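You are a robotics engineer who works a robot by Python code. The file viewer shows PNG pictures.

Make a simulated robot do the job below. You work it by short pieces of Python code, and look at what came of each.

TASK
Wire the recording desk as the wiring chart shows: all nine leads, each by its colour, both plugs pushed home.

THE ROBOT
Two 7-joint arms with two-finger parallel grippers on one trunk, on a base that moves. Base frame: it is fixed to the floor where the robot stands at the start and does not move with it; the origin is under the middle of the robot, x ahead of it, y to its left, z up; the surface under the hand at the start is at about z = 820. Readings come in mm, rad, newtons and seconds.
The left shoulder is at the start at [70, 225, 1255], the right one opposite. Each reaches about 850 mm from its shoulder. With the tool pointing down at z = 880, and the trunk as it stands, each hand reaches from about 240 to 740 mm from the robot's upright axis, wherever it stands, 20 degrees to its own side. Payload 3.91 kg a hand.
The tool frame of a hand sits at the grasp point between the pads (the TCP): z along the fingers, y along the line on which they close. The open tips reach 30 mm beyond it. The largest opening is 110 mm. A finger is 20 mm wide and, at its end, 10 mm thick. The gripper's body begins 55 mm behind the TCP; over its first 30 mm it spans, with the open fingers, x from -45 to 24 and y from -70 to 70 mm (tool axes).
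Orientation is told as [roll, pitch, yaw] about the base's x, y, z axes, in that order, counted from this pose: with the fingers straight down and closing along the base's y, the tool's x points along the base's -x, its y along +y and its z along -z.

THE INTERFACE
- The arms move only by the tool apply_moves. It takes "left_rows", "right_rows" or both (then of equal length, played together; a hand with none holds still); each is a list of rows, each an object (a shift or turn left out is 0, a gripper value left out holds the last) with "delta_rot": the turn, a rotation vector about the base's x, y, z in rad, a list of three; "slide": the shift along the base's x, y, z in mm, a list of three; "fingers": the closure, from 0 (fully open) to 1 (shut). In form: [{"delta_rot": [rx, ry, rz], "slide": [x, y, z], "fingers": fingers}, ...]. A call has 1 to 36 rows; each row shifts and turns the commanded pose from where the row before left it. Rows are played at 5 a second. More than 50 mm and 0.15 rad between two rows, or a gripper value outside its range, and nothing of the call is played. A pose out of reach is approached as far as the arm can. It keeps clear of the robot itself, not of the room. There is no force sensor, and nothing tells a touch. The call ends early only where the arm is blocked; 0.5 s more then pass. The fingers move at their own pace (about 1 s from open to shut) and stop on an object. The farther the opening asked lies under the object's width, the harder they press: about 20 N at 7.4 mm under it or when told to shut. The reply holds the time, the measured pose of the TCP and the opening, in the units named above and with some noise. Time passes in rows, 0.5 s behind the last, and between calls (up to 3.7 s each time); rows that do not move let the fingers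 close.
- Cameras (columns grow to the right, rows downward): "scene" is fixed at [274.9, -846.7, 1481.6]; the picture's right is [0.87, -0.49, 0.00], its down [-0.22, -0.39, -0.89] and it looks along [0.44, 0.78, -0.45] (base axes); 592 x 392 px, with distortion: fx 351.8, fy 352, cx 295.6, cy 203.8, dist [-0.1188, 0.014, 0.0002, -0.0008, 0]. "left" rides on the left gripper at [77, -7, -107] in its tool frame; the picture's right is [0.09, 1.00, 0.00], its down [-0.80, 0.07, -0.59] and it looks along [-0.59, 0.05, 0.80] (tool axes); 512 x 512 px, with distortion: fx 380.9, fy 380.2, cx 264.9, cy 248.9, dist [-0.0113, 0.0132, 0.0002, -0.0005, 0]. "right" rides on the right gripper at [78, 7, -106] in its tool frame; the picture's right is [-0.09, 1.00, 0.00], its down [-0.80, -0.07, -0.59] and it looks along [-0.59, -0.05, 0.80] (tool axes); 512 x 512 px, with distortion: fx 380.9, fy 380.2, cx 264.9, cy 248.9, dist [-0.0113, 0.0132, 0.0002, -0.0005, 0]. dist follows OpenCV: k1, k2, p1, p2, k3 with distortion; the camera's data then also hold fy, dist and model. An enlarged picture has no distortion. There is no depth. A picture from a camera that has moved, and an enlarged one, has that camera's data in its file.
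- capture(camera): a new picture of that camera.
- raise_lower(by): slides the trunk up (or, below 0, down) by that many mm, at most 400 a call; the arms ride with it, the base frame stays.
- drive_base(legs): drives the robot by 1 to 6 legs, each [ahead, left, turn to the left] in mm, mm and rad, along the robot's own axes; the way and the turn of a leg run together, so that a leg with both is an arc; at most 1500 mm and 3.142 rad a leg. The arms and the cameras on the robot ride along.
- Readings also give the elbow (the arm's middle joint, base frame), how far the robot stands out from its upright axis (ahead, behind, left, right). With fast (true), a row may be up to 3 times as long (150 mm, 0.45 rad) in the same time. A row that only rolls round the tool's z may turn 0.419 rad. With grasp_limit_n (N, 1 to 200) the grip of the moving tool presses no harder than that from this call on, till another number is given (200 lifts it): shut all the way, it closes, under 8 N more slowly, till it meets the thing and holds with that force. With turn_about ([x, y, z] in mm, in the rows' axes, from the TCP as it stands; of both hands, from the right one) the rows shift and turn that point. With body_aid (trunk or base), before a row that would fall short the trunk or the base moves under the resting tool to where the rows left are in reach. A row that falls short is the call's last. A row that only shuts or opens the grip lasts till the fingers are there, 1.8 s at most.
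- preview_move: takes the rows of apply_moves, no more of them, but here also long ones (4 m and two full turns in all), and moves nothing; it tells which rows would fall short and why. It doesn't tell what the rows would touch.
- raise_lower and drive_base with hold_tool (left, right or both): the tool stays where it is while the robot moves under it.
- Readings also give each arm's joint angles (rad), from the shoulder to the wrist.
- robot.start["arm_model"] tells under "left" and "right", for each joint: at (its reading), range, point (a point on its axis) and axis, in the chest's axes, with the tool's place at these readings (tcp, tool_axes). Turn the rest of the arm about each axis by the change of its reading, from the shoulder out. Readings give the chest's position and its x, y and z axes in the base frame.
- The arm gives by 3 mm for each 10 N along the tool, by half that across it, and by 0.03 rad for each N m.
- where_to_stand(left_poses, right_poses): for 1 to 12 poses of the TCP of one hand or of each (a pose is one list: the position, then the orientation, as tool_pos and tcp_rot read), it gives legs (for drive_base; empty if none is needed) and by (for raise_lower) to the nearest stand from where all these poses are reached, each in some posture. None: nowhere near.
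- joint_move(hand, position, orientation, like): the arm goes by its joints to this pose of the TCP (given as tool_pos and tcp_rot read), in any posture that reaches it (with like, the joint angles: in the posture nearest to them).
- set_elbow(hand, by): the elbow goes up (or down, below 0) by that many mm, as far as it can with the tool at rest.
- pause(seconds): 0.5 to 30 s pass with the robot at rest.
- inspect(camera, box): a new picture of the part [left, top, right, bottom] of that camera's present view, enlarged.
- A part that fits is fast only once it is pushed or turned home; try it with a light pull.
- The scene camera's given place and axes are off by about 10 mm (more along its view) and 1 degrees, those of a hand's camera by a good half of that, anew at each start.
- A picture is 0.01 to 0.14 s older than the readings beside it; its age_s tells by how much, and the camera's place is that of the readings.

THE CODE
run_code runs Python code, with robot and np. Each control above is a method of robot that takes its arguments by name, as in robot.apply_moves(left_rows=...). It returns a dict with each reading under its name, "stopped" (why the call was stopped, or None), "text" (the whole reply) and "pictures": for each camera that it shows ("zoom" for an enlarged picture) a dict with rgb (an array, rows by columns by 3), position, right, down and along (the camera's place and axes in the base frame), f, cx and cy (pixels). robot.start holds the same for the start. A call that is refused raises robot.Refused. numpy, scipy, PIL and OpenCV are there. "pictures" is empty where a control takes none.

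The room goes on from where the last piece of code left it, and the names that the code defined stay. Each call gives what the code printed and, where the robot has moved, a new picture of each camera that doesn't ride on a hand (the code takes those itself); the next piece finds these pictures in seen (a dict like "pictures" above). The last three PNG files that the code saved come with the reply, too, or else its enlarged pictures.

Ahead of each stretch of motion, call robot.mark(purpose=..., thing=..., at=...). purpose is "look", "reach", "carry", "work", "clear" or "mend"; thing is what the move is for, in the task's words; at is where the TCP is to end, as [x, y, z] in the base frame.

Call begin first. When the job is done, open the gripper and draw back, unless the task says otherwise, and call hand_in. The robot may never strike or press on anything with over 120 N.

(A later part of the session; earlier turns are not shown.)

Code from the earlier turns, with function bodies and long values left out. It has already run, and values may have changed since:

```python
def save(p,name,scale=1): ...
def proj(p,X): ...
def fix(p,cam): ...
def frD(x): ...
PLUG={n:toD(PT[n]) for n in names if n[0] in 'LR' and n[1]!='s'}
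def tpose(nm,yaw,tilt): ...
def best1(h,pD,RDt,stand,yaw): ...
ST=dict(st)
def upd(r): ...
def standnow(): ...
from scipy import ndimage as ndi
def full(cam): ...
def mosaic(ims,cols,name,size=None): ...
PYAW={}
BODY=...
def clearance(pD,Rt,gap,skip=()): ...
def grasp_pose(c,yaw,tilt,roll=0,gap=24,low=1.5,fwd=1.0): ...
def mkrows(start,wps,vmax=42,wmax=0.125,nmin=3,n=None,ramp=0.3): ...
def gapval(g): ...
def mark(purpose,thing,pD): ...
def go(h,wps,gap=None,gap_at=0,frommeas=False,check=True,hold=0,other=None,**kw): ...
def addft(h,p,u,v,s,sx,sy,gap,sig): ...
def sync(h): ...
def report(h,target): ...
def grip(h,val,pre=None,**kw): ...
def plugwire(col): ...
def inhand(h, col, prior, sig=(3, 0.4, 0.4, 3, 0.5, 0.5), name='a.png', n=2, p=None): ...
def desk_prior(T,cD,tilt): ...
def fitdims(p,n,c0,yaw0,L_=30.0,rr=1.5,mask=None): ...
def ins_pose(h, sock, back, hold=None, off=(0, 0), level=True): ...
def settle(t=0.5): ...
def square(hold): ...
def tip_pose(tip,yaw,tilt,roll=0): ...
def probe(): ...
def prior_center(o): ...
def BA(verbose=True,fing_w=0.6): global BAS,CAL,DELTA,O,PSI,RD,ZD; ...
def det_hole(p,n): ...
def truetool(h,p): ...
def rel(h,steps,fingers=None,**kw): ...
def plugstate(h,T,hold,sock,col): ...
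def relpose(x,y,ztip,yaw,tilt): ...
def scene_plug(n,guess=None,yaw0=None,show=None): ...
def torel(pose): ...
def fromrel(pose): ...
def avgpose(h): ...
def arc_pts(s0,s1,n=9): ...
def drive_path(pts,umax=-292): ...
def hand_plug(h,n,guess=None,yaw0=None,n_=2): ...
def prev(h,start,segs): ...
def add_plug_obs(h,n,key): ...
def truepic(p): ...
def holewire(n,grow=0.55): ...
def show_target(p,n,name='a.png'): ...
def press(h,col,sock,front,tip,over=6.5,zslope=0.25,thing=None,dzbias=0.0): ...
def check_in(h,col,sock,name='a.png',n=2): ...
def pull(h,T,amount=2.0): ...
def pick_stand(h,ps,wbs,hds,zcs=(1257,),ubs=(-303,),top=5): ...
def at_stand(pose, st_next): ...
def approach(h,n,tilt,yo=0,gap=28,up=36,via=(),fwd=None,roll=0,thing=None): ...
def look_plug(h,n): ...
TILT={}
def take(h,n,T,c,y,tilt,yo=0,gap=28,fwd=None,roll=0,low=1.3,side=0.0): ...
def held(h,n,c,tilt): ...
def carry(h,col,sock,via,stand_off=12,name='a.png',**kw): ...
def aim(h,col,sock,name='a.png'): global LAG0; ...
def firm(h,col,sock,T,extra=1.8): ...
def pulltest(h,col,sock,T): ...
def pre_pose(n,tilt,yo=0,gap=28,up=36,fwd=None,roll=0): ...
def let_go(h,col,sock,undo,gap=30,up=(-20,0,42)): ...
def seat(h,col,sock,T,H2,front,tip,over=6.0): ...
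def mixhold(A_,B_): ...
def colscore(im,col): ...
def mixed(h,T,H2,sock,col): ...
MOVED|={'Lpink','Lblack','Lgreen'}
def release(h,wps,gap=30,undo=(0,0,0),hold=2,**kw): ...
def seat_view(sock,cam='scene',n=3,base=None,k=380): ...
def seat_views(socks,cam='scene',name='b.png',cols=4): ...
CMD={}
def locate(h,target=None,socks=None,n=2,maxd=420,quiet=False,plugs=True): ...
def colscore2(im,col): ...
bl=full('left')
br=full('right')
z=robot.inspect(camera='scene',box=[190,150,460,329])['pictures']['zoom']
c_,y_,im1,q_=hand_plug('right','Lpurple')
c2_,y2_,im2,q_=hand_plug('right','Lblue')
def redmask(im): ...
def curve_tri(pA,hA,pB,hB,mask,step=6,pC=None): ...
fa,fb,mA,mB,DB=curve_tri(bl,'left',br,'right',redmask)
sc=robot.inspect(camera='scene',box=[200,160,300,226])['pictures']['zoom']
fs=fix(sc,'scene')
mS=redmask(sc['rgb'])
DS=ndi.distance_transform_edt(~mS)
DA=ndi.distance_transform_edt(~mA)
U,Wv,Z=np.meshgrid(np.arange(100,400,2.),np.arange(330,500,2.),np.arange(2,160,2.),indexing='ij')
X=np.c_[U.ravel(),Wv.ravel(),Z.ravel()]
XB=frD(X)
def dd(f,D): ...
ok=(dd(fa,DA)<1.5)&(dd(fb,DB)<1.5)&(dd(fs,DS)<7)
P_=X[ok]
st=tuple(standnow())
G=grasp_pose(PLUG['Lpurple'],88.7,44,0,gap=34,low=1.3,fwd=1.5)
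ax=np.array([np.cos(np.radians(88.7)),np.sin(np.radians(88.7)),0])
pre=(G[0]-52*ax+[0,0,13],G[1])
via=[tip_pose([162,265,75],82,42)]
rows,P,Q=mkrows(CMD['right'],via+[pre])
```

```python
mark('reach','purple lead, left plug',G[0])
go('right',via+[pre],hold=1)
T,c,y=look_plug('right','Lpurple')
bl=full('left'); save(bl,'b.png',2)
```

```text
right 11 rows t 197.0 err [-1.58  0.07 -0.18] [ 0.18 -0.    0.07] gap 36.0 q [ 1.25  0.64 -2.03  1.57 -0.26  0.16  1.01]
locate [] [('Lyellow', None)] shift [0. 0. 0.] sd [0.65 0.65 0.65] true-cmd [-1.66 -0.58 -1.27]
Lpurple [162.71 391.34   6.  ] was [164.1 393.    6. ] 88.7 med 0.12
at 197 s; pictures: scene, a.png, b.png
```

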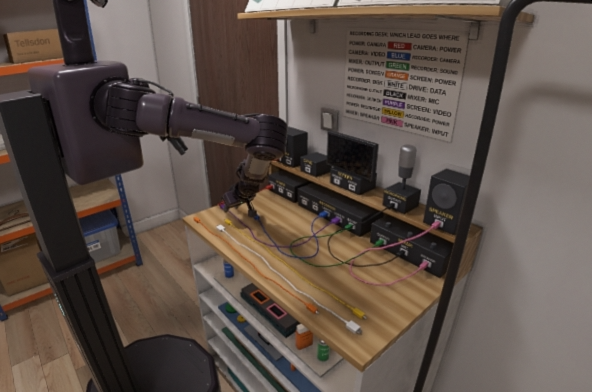

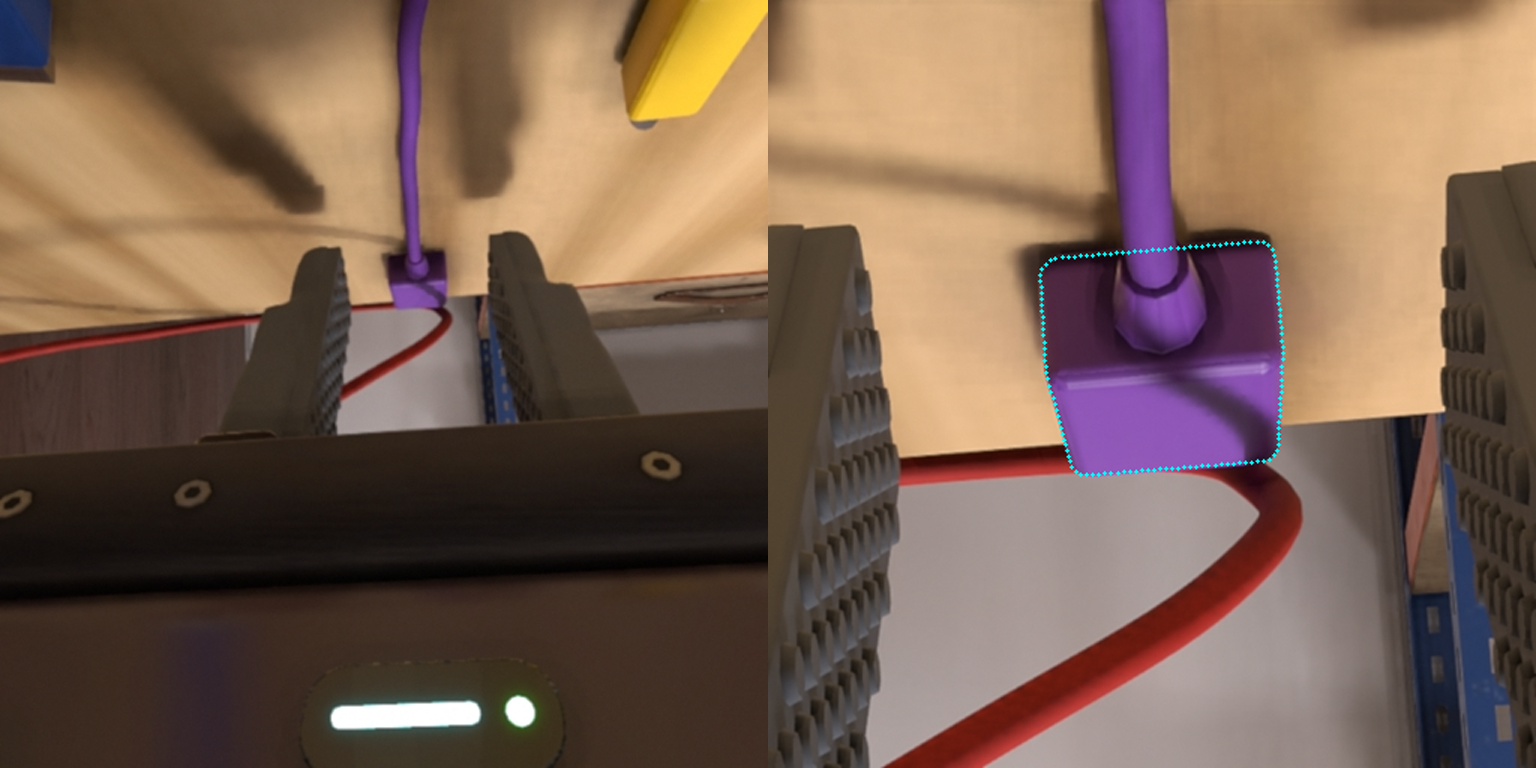

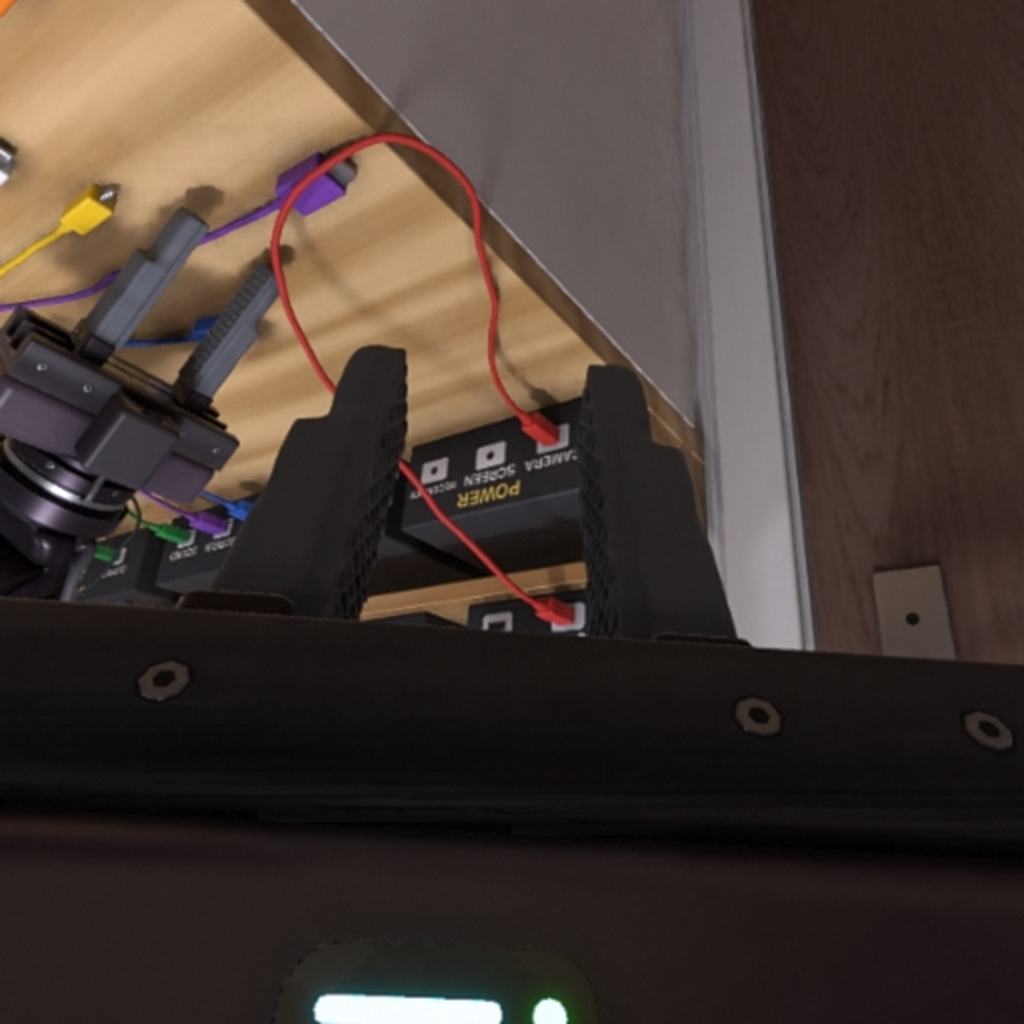

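```python
c=np.array([162.75,392.6,6.0]); y=88.7; n='Lpurple'; h='right'
PLUG[n]=c; PYAW[n]=y; MOVED.add(n); TILT[h]=44
G=grasp_pose(c,y,44,0,gap=36,low=1.2,fwd=1.5)
rows,P,Q=mkrows(T,[(G[0]-22*ax+[0,0,3],G[1]),G],vmax=15); print((P+30*Q[:,:,2]).round(1))
rows+=[dict(slide=[0,0,0]),dict(fingers=1.0)]
r=upd(robot.apply_moves(right_rows=rows)); CMD[h]=G; print('t',ST['time'],'gap',ST[h+'_finger_gap'])
T=held(h,n,c,44)
bl=full('left'); z=robot.inspect(camera='left',box=[60,30,260,230])['pictures']['zoom']; save(z,'b.png',2); save(full('right'),'c.png',2)
```

```text
[[161.3 342.   20. ]
 [161.5 346.6  18.4]
 [161.9 360.6  14. ]
 [162.4 374.7  10.6]
 [162.7 389.2   8.7]
 [162.8 394.1   8.1]]
t 199.1 gap 19.2
locate [] [] shift [0. 0. 0.] sd [0.65 0.65 0.65] true-cmd [ 1.88  1.49 -0.51]
inhand shift [ 0.51  0.04 -0.73 -0.18 -0.39  0.01] c [ 3.38  0.04 29.96] med 0.13
tip ahead of plug centre 2.5, above 2.3
at 199 s; pictures: scene, a.png, b.png, c.png
```

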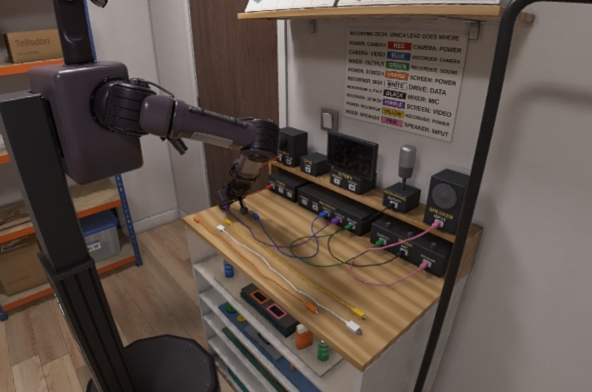

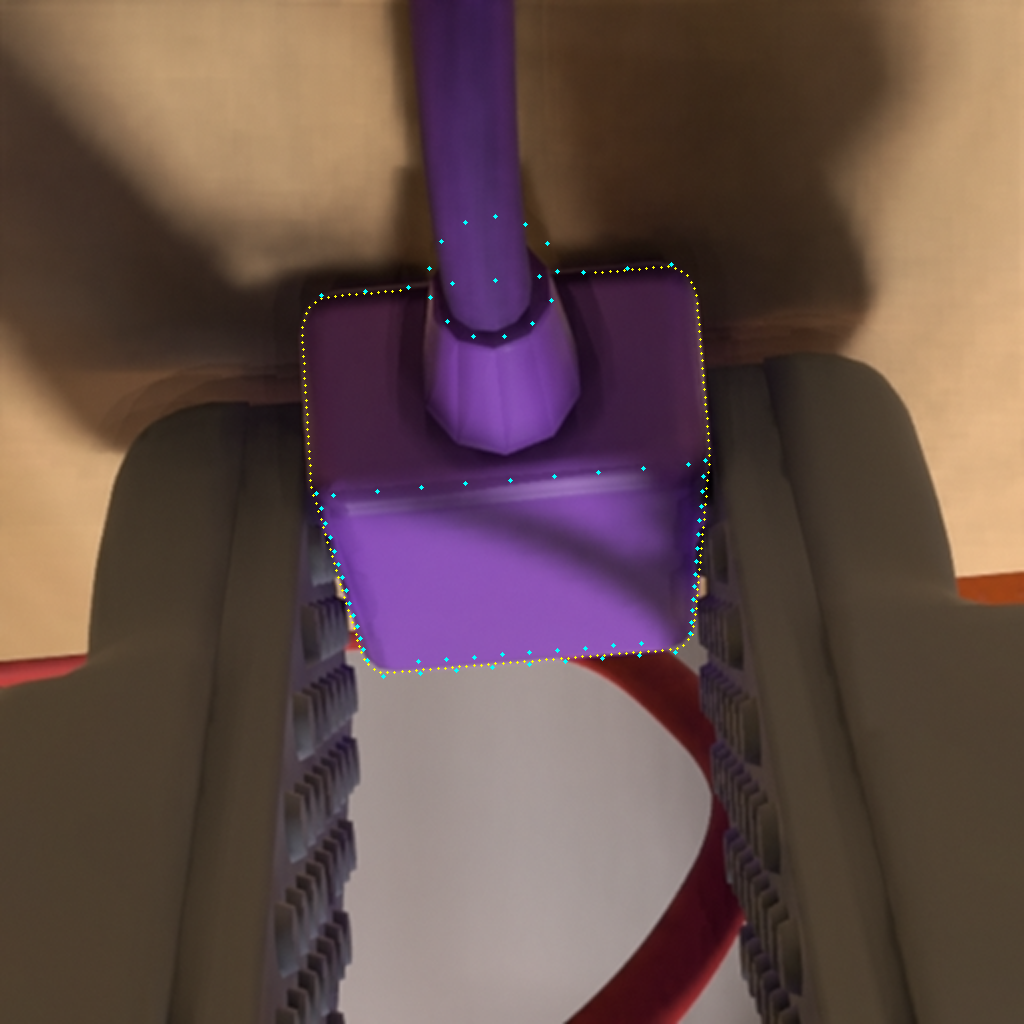

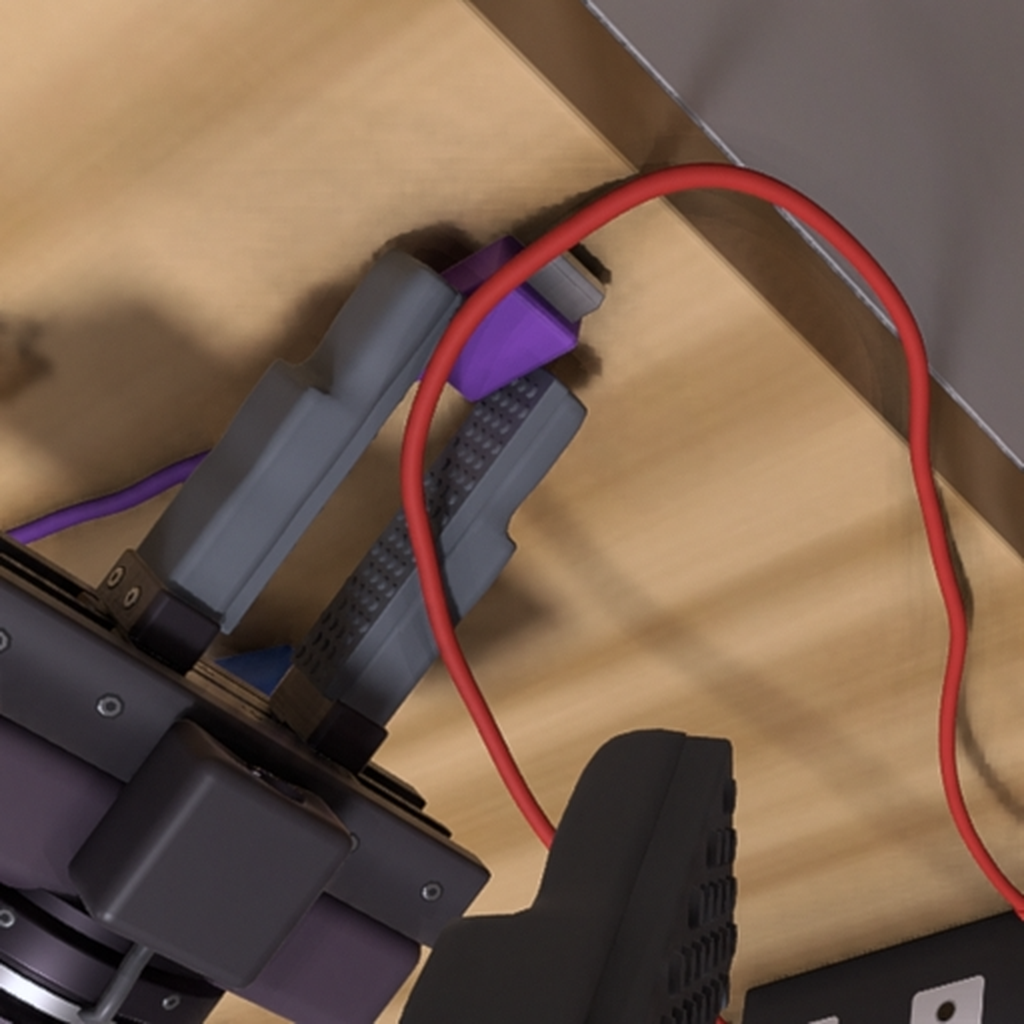

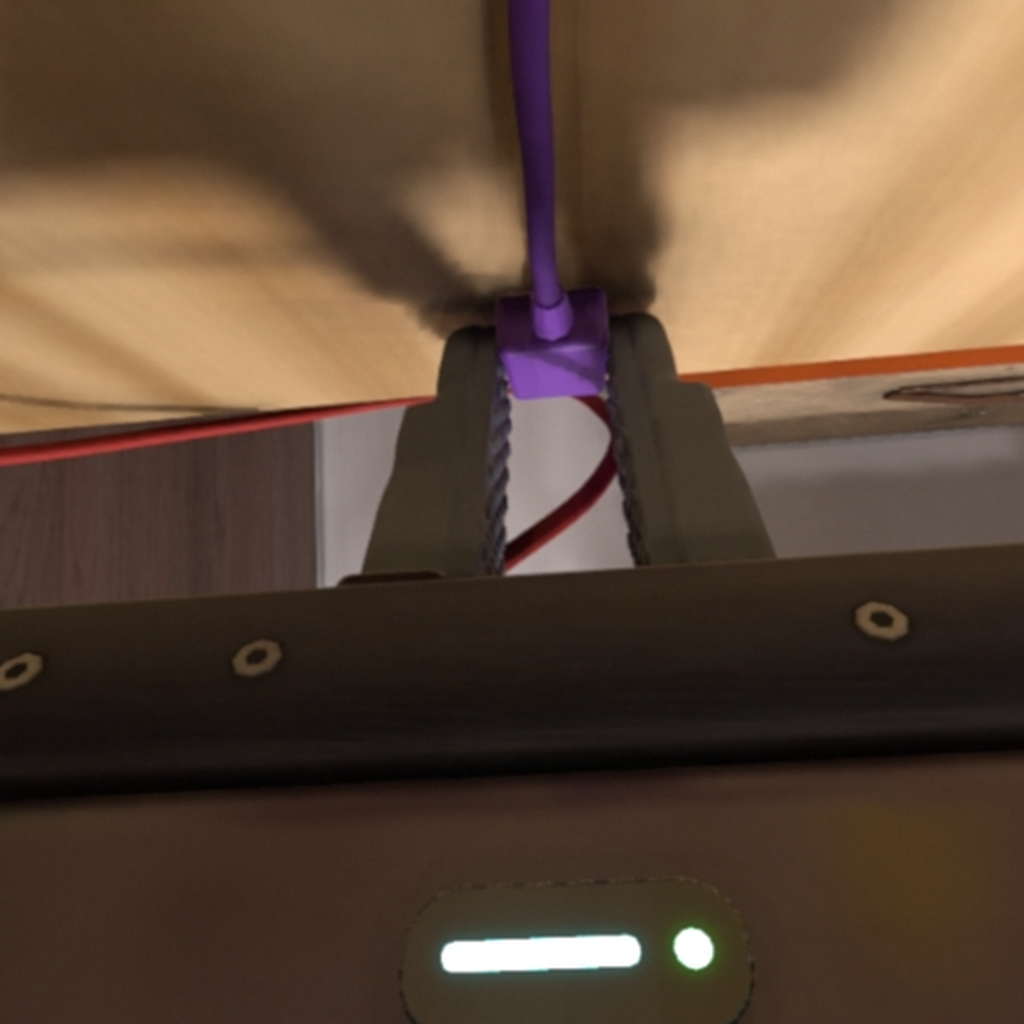

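```python
via=[tip_pose([164,358,13],88.7,44),tip_pose([165,305,42],87,44),tip_pose([175,175,175],62,44),tip_pose([215,15,250],26,44),tip_pose([300,-32,218],4,44),tip_pose([368,-21,163],0,44)]
PRE=ins_pose('right','SCREEN:VIDEO',21)
rows,P,Q=mkrows(CMD['right'],via+[PRE],ramp=0.22); print(len(rows)); print((P+30*Q[:,:,2]).round(0)); print(robot.preview_move(right_rows=rows)['text'])
T,H2,front,tip,p2=carry('right','purple','SCREEN:VIDEO',via,ramp=0.22)
z=robot.inspect(camera='scene',box=[190,150,460,329])['pictures']['zoom']; save(z,'c.png',2)
```

```text
23
[[165. 396.   8.]
 [165. 391.   8.]
 [164. 379.   9.]
 [164. 359.  13.]
 [164. 332.  24.]
 [165. 301.  45.]
 [168. 270.  74.]
 [170. 241. 105.]
 [172. 213. 136.]
 [174. 185. 166.]
 [176. 154. 192.]
 [179. 120. 214.]
 [184.  87. 231.]
 [193.  55. 243.]
 [208.  25. 249.]
 [229.   0. 250.]
 [255. -19. 243.]
 [285. -30. 229.]
 [315. -31. 205.]
 [343. -25. 180.]
 [367. -21. 164.]
 [386. -19. 156.]
 [398. -19. 153.]
 [402. -18. 152.]]
every row is in reach
path (('fing:shelf', 24.9), 23) pin max u 423.1 min z 7.6
right 25 rows t 204.9 err [-1.62 -1.65  1.59] [ 0.08 -0.33  0.15] gap 19.0 q [ 1.54  1.11 -1.94  1.55 -0.48 -0.38  1.99]
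locate [('SCREEN:POWER', [-0.0, -0.2])] [('SCREEN:VIDEO', None)] shift [-0.14  0.01 -0.47] sd [0.6  0.3  0.28] true-cmd [-1.54 -1.75  0.89]
inhand shift [ 0.34 -0.09 -0.07 -0.04 -0.68  0.17] c [ 3.18 -0.04 30.25] med 0.12
front [-22.06  -1.72   1.19] pin tip [-13.07  -1.69   1.35] yaw 0.2 pitch(up) 1.0 roll 0.0
at 205 s; pictures: scene, a.png, c.png
```

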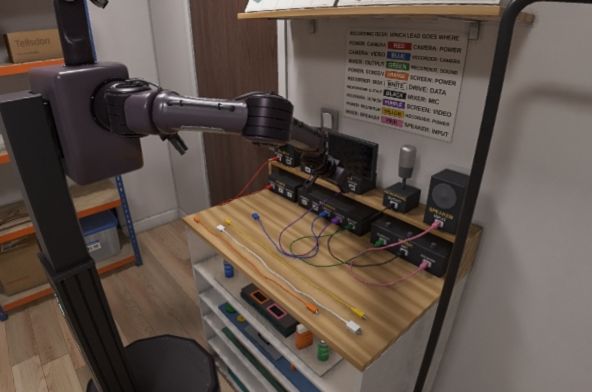

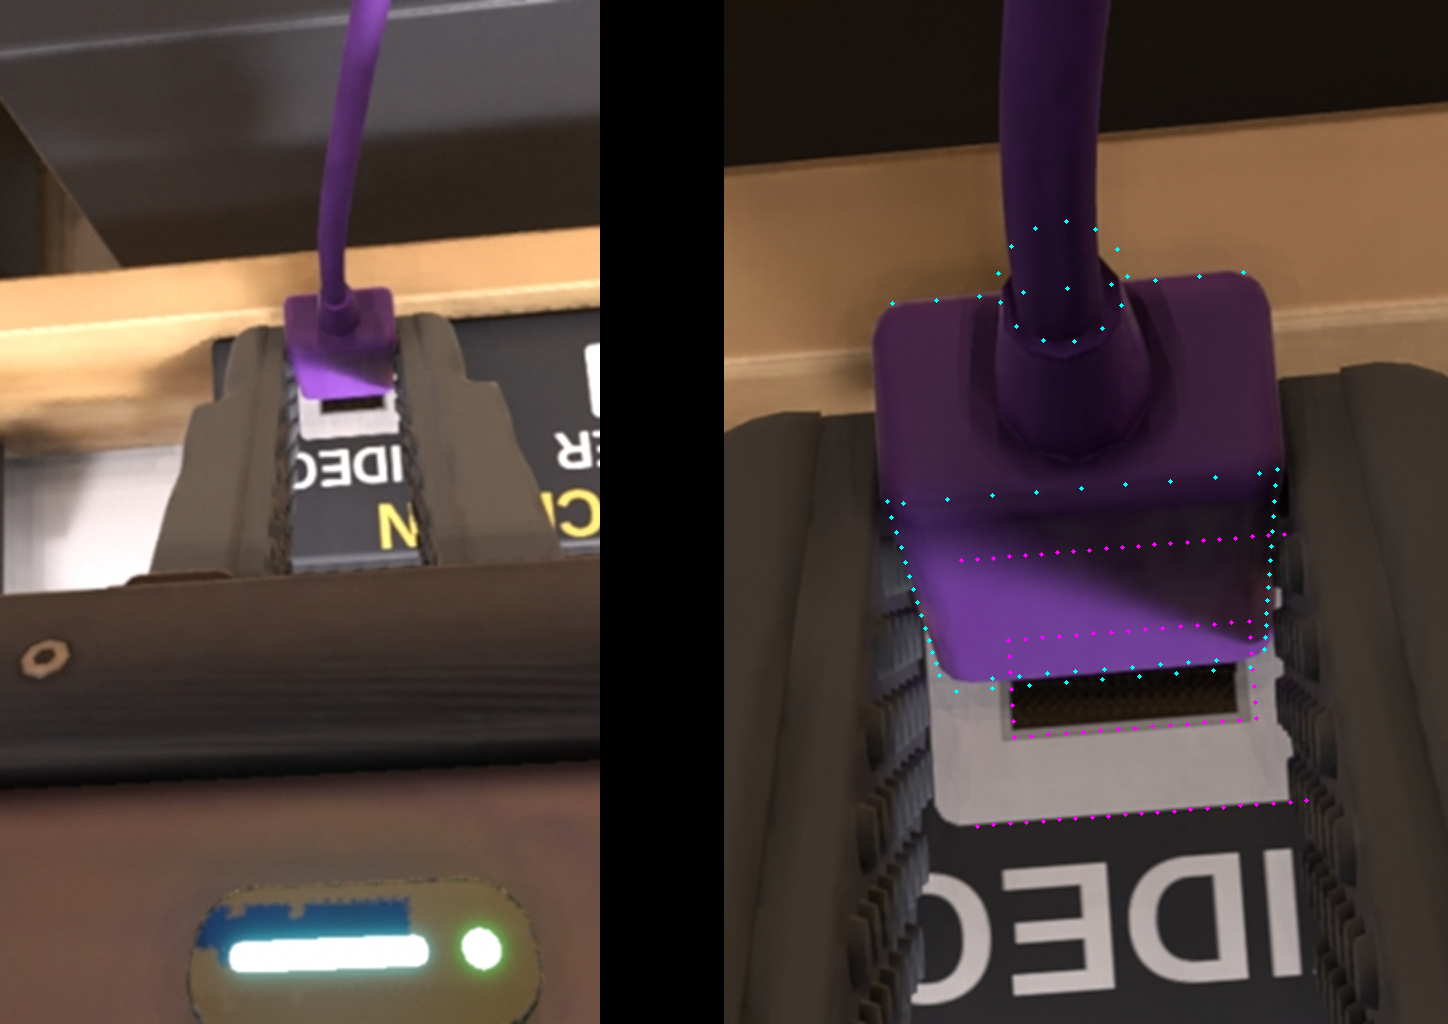

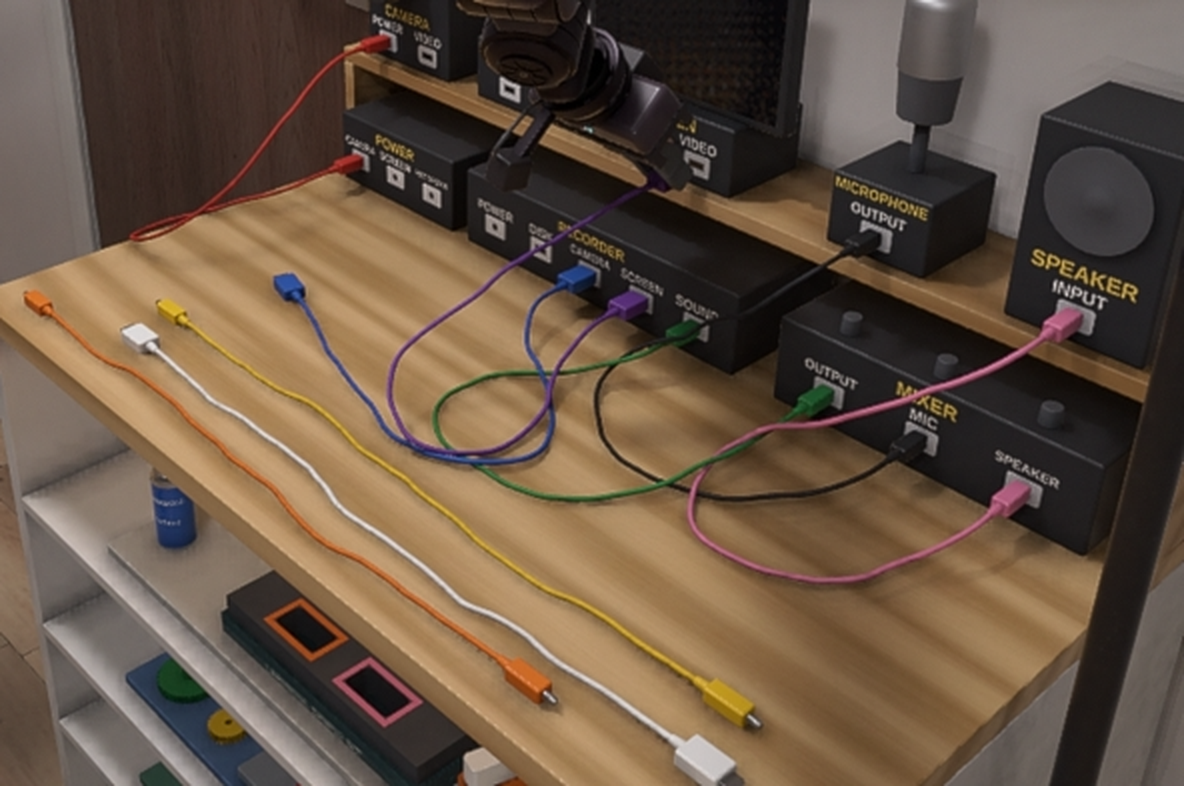

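```python
T=(T[0]+np.array([0,0.43,-0.2]),T[1])
T,undo=seat('right','purple','SCREEN:VIDEO',T,*mixed('right',T,H2,'SCREEN:VIDEO','purple'),over=6.5)
```

```text
front [-22.23  -1.32   0.94] pin tip [-13.23  -1.29   1.04] yaw 0.1 pitch(up) 0.7 roll 0.1
t 206.8 gap 18.9 read-cmd [-7.69 -1.7   4.33]
locate [('SCREEN:POWER', [0.1, -0.0])] [('SCREEN:VIDEO', None)] shift [-0.16  0.32 -0.08] sd [0.59 0.3  0.26] true-cmd [-8.16 -1.61  2.75]
front [-0.91 -0.49 -0.04] pin tip [ 8.09 -0.51 -0.05] yaw -0.1 pitch(up) -0.0 roll -0.1
lag [-6.62  0.14  1.86]
t 207.3 gap 18.9 read-cmd [-9.29 -1.74  4.98]
extra press: reading moved [ 0.2  -0.04  0.2 ] seen [ 0.24  0.12 -0.  ] lag [-8.09  0.21  2.43]
front [-0.66 -0.37 -0.05] pin tip [ 8.34 -0.37 -0.08] yaw 0.0 pitch(up) -0.2 roll -0.1
t 208.4 gap 18.9 read-cmd [ 0.38 -1.75  2.01]
pull [-10.09   0.     2.57] reading moved [-0.41 -0.01 -0.4 ]
after pull seen [ 0.22  0.14 -0.17] lag [ 1.96  0.28 -0.67]
at 208 s; pictures: scene, a.png
```

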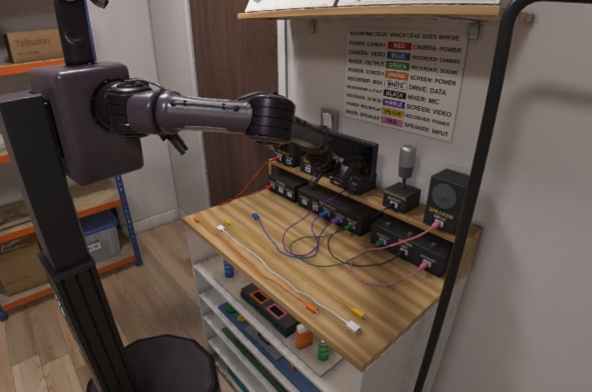

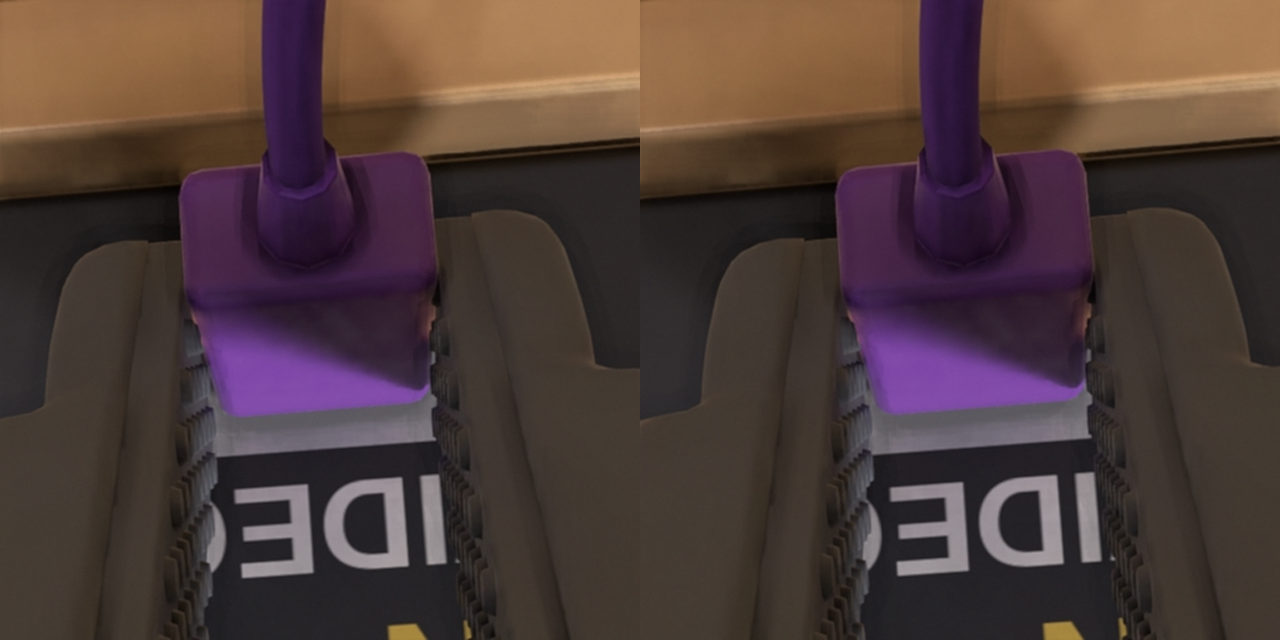

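```python
def tri_cable(mask,views,ur,wr,zr,step=3.,tol=None):
    U,Wv,Z=np.meshgrid(np.arange(*ur,step),np.arange(*wr,step),np.arange(*zr,step),indexing='ij'); X=np.c_[U.ravel(),Wv.ravel(),Z.ravel()]; XB=frD(X); ok=np.ones(len(X),bool)
    for p,cam,t in views:
        f=fix(p,cam); D=ndi.distance_transform_edt(~mask(p['rgb'])); uv=proj(f,XB); ok&=ndi.map_coordinates(D,uv[:,::-1].T,order=1,mode='constant',cval=99)<t
    return X[ok]
def pmask(im):
    f=im.astype(float)+1; return (f[...,2]>1.4*f[...,1])&(f[...,0]>1.1*f[...,1])&(f[...,2]>50)
bl=full('left'); sc=robot.inspect(camera='scene',box=[240,170,360,270])['pictures']['zoom']
P_=tri_cable(pmask,[(bl,'left',1.5),(sc,'scene',4)],(100,400),(-120,200),(2,170))
for u0 in range(100,400,20):
    s=P_[(P_[:,0]>=u0)&(P_[:,0]<u0+20)]
    if len(s):
        lab=np.round(s[:,1]/40)*100+np.round(s[:,2]/40); print(u0,[s[lab==l].mean(0).round(0).tolist() for l in np.unique(lab)])
c_,y_,im1,q_=hand_plug('left','Lblue'); im2=scene_plug('Lblue'); PLUG['Lblue']=c_; PYAW['Lblue']=y_
save(bl,'a.png',2); mosaic([im1,im2],2,'b.png',(512,512))
G=grasp_pose(PLUG['Lblue'],PYAW['Lblue'],44,0,gap=36,low=1.3,fwd=2); X=BODY@G[1].T+G[0]; lo=X[X[:,2]<70]; print(lo.min(0),lo.max(0), 'cam',G[0]+G[1]@[78,7,-106])
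```

```text
180 [[194.0, 46.0, 46.0]]
200 [[216.0, -50.0, 4.0], [209.0, 47.0, 51.0], [216.0, 41.0, 62.0], [217.0, 60.0, 46.0]]
220 [[232.0, -60.0, 16.0], [229.0, -51.0, 9.0], [238.0, -51.0, 23.0], [228.0, 53.0, 48.0], [230.0, 35.0, 67.0], [232.0, 62.0, 46.0]]
240 [[250.0, -42.0, 9.0], [250.0, -46.0, 31.0], [259.0, 18.0, 83.0], [255.0, -7.0, 117.0], [248.0, 56.0, 46.0], [250.0, 27.0, 78.0], [250.0, 62.0, 47.0]]
260 [[277.0, -75.0, 98.0], [277.0, -72.0, 101.0], [270.0, -27.0, 11.0], [270.0, -41.0, 49.0], [276.0, -17.0, 8.0], [272.0, 17.0, 92.0], [270.0, 4.0, 108.0], [269.0, 57.0, 48.0], [269.0, 23.0, 90.0], [277.0, 21.0, 101.0], [270.0, 63.0, 49.0]]
280 [[286.0, -84.0, 97.0], [282.0, -73.0, 101.0], [282.0, -22.0, 15.0], [283.0, -42.0, 57.0], [292.0, -44.0, 66.0], [290.0, -14.0, 17.0], [283.0, 16.0, 97.0], [292.0, 13.0, 106.0], [283.0, 57.0, 50.0], [281.0, 22.0, 97.0], [286.0, 22.0, 102.0], [288.0, 64.0, 51.0]]
300 [[315.0, -62.0, 76.0], [311.0, -49.0, 78.0], [308.0, -8.0, 20.0], [312.0, -7.0, 23.0], [309.0, 5.0, 115.0], [311.0, 67.0, 55.0]]
320 [[326.0, -63.0, 83.0], [325.0, -53.0, 86.0], [322.0, -6.0, 20.0], [330.0, -1.0, 26.0], [325.0, -2.0, 123.0], [330.0, 73.0, 56.0], [332.0, 68.0, 64.0]]
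340 [[350.0, 2.0, 29.0], [348.0, 76.0, 56.0], [347.0, 69.0, 63.0]]
360 [[377.0, 0.0, 20.0], [372.0, 2.0, 32.0], [378.0, 21.0, 28.0], [361.0, 70.0, 58.0]]
380 [[388.0, 1.0, 19.0], [389.0, 3.0, 31.0], [387.0, 22.0, 28.0]]
Lblue [215.75 249.48   6.  ] was [216.14 250.64   6.  ] 75.7 med 0.14
Lblue [216.44 251.65   6.  ] 73.7 0.25
[139.18  62.13  36.06] [255.92 208.03  69.87] cam [172.27 107.23  51.89]
at 208 s; pictures: a.png, b.png
```

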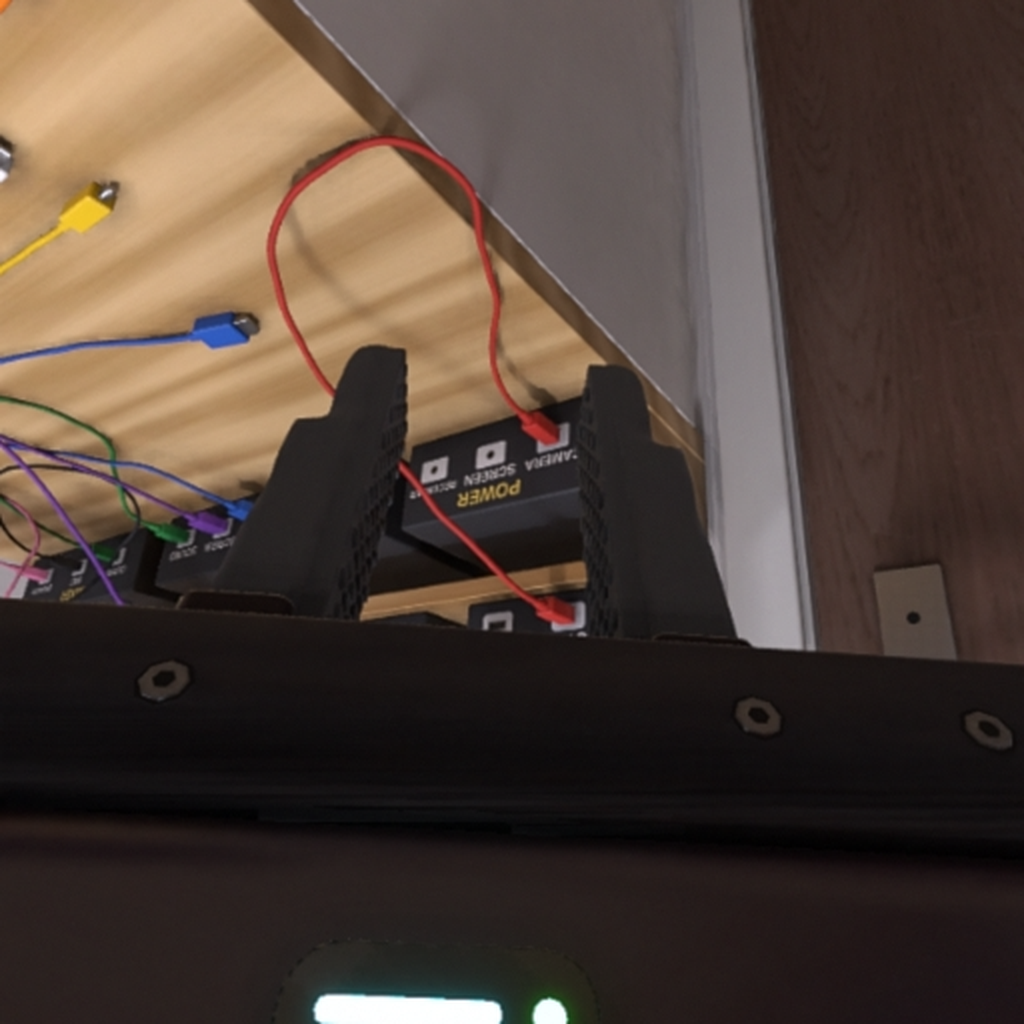

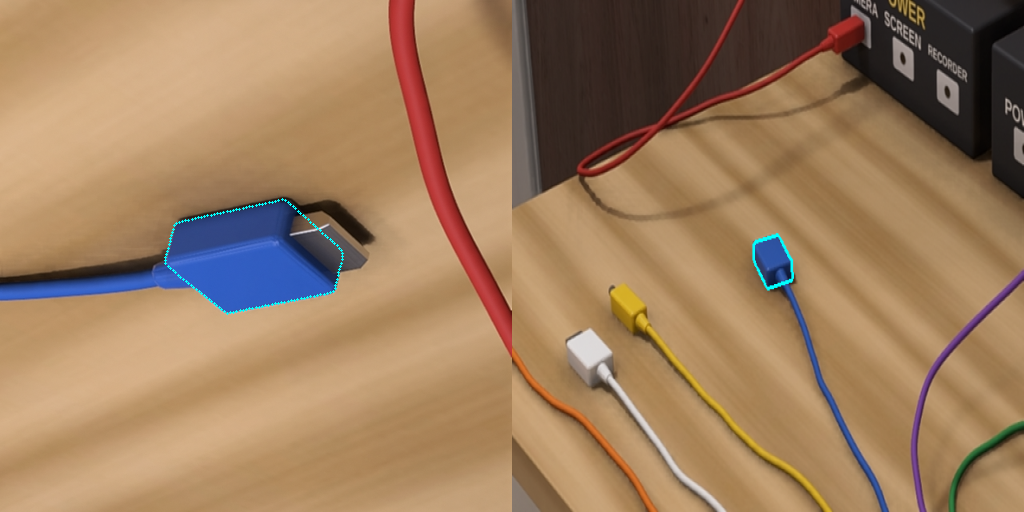

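```python
PLUG['Lblue']=np.array([216.1,250.4,6]); PYAW['Lblue']=75.2
pre,G=pre_pose('Lblue',44,gap=34,fwd=2.0)
W=let_go('right','purple','SCREEN:VIDEO',undo,up=(-24,0,40))
mark('reach','blue lead, left plug',G[0])
release('right',[W,tip_pose([325,70,212],26,44),tip_pose([238,205,135],64,44),pre],undo=undo,gap=34,ramp=0.25)
T,c,y=look_plug('right','Lblue')
seat_views(['SCREEN:VIDEO','RECORDER:SCREEN','RECORDER:CAMERA'])
```

```text
clear (('fing:scrb', 14.2), 0)
right 22 rows t 213.0 err [ 0.18 -1.07  2.02] gap 34.0 q [ 1.34  0.89 -2.07  1.66 -0.22  0.16  1.09]
locate [('POWER:SCREEN', [0.1, 0.2])] [('POWER:RECORDER', None)] shift [-0.11  0.23  0.41] sd [0.5  0.5  0.32] true-cmd [-0.41 -1.51  1.76]
Lblue [216.5 250.4   6. ] was [216.1 250.4   6. ] 75.4 med 0.11
[('SCREEN:VIDEO', -0.4, -0.2), ('RECORDER:SCREEN', 0.1, -0.1), ('RECORDER:CAMERA', -0.1, 0.0)]
at 213 s; pictures: scene, a.png, b.png
```

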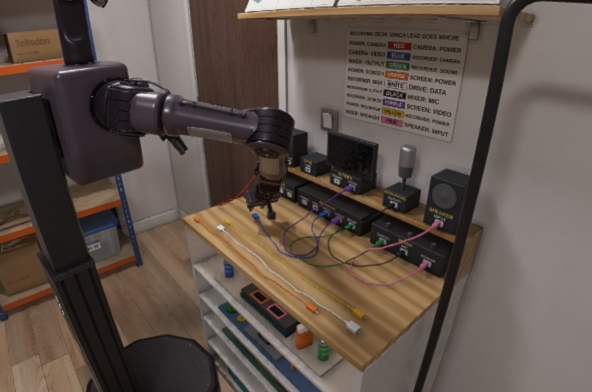

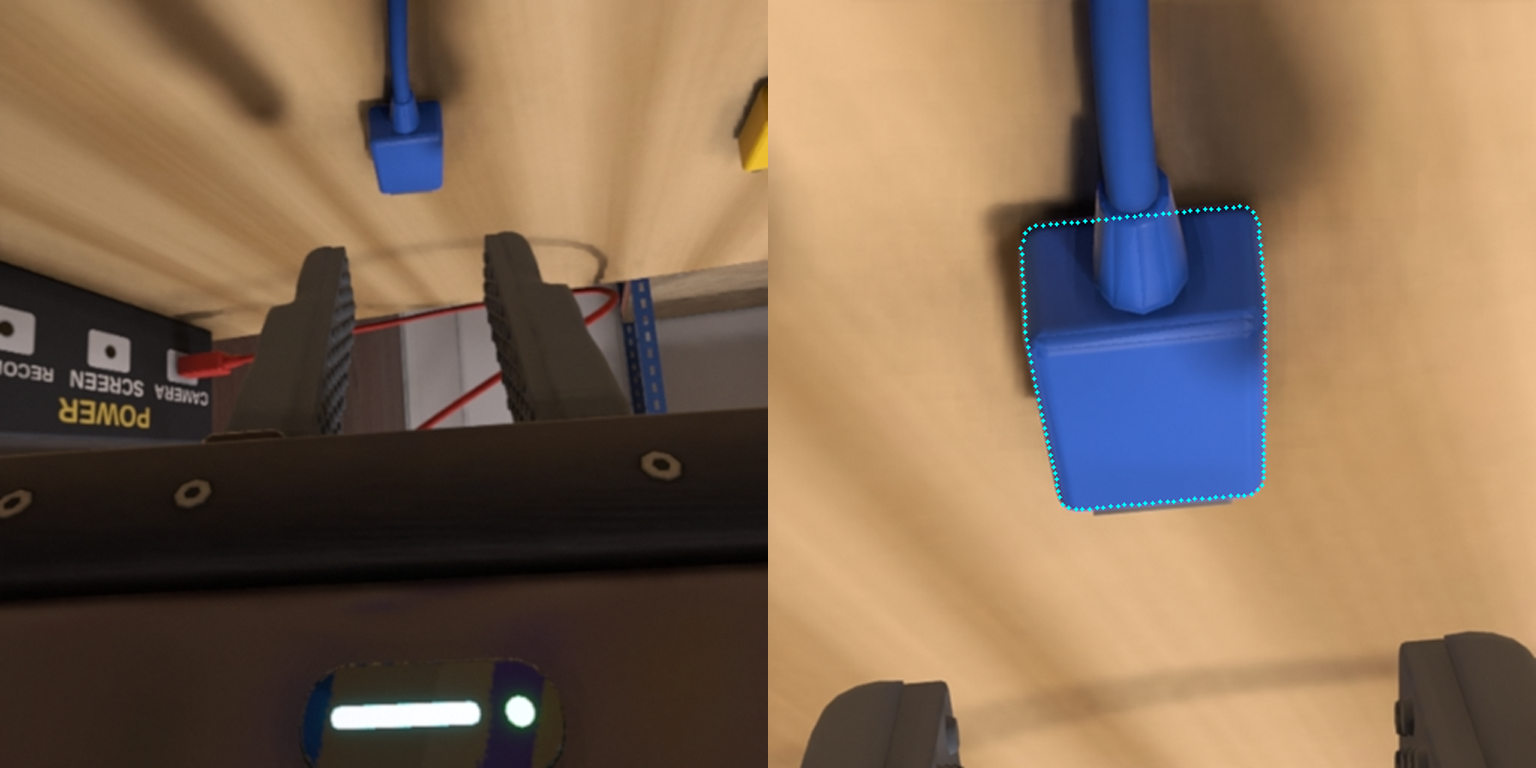

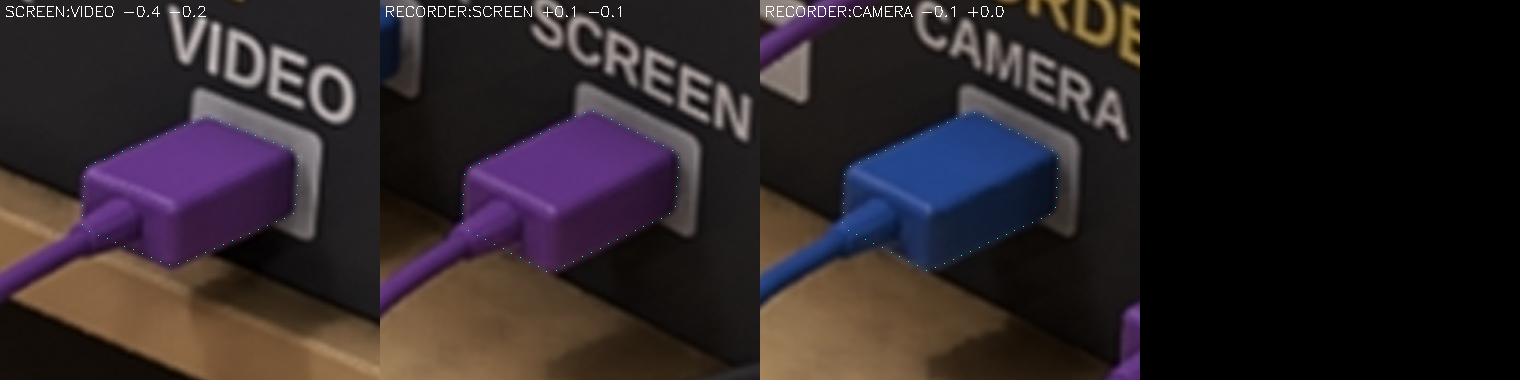

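```python
T=take('right','Lblue',T,c,y,44,gap=34,fwd=1.5)
```

```text
(('body:rec', 139.7), 4)
t 214.7 gap 19.0
locate [('POWER:SCREEN', [-0.0, 0.1])] [] shift [ 0.12 -0.09  0.26] sd [0.5  0.49 0.27] true-cmd [-0.96 -0.    0.49]
inhand shift [-0.48  0.06 -0.06 -0.29 -0.59  0.03] c [ 3.2   0.06 30.8 ] med 0.06
tip ahead of plug centre 1.8, above 2.8
at 215 s; pictures: scene, a.png
```

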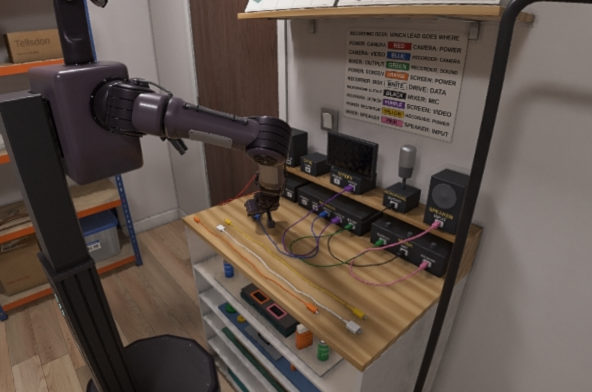

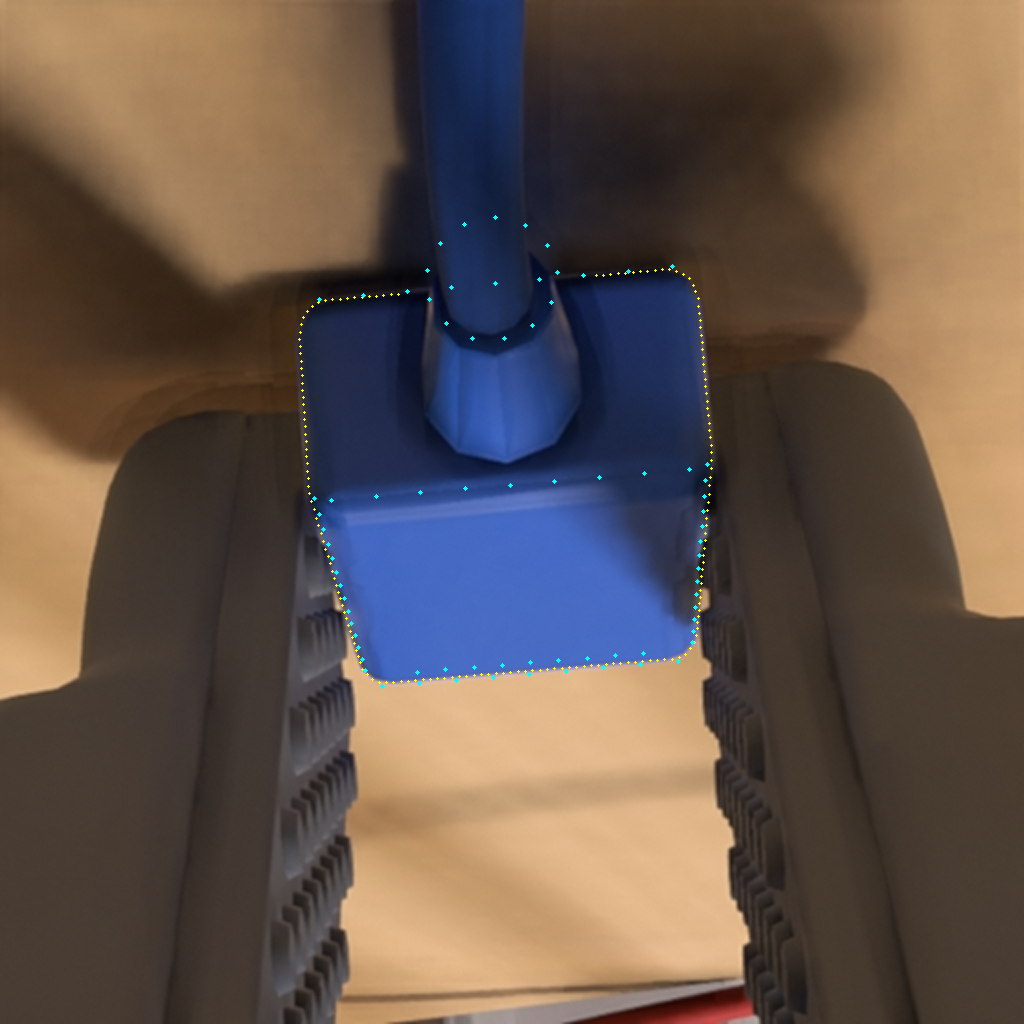

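```python
via=[tip_pose([217,260,52],73,44),tip_pose([215,335,160],46,44),tip_pose([268,365,190],16,44),tip_pose([345,326,163],2,44)]
PRE=ins_pose('right','CAMERA:VIDEO',21); print(clearance(*ins_pose('right','CAMERA:VIDEO',0),36)[:4])
rows,P,Q=mkrows(CMD['right'],via+[PRE],ramp=0.22); print(len(rows)); print(robot.preview_move(right_rows=rows)['text'])
T,H2,front,tip,p2=carry('right','blue','CAMERA:VIDEO',via,ramp=0.22)
z=robot.inspect(camera='scene',box=[190,150,460,329])['pictures']['zoom']; save(z,'c.png',2)
```

```text
[('fing:lens', 4.2), ('body:lens', 5.4), ('fing:cam', 5.8), ('fing:shelf', 12.8)]
16
every row is in reach
path (('fing:lens', 19.0), 16) pin max u 423.1 min z 8.7
right 18 rows t 218.9 err [ 1.69  1.24 -0.68] [-0.29 -0.14  0.37] gap 19.0 q [ 1.39  0.28 -1.68  1.22 -0.88 -0.74  2.41]
locate [('CAMERA:VIDEO', [-0.2, -0.9]), ('DRIVE:DATA', [0.1, 0.6])] [] shift [ 0.13 -0.1   0.05] sd [0.3  0.22 0.2 ] true-cmd [ 1.17  0.75 -1.07]
inhand shift [-0.14 -0.08  0.03 -0.41 -0.74  0.15] c [ 3.28 -0.02 30.68] med 0.07
front [-19.91   0.81  -0.76] pin tip [-10.91   0.89  -0.62] yaw 0.6 pitch(up) 0.9 roll -0.7
at 219 s; pictures: scene, a.png, c.png
```

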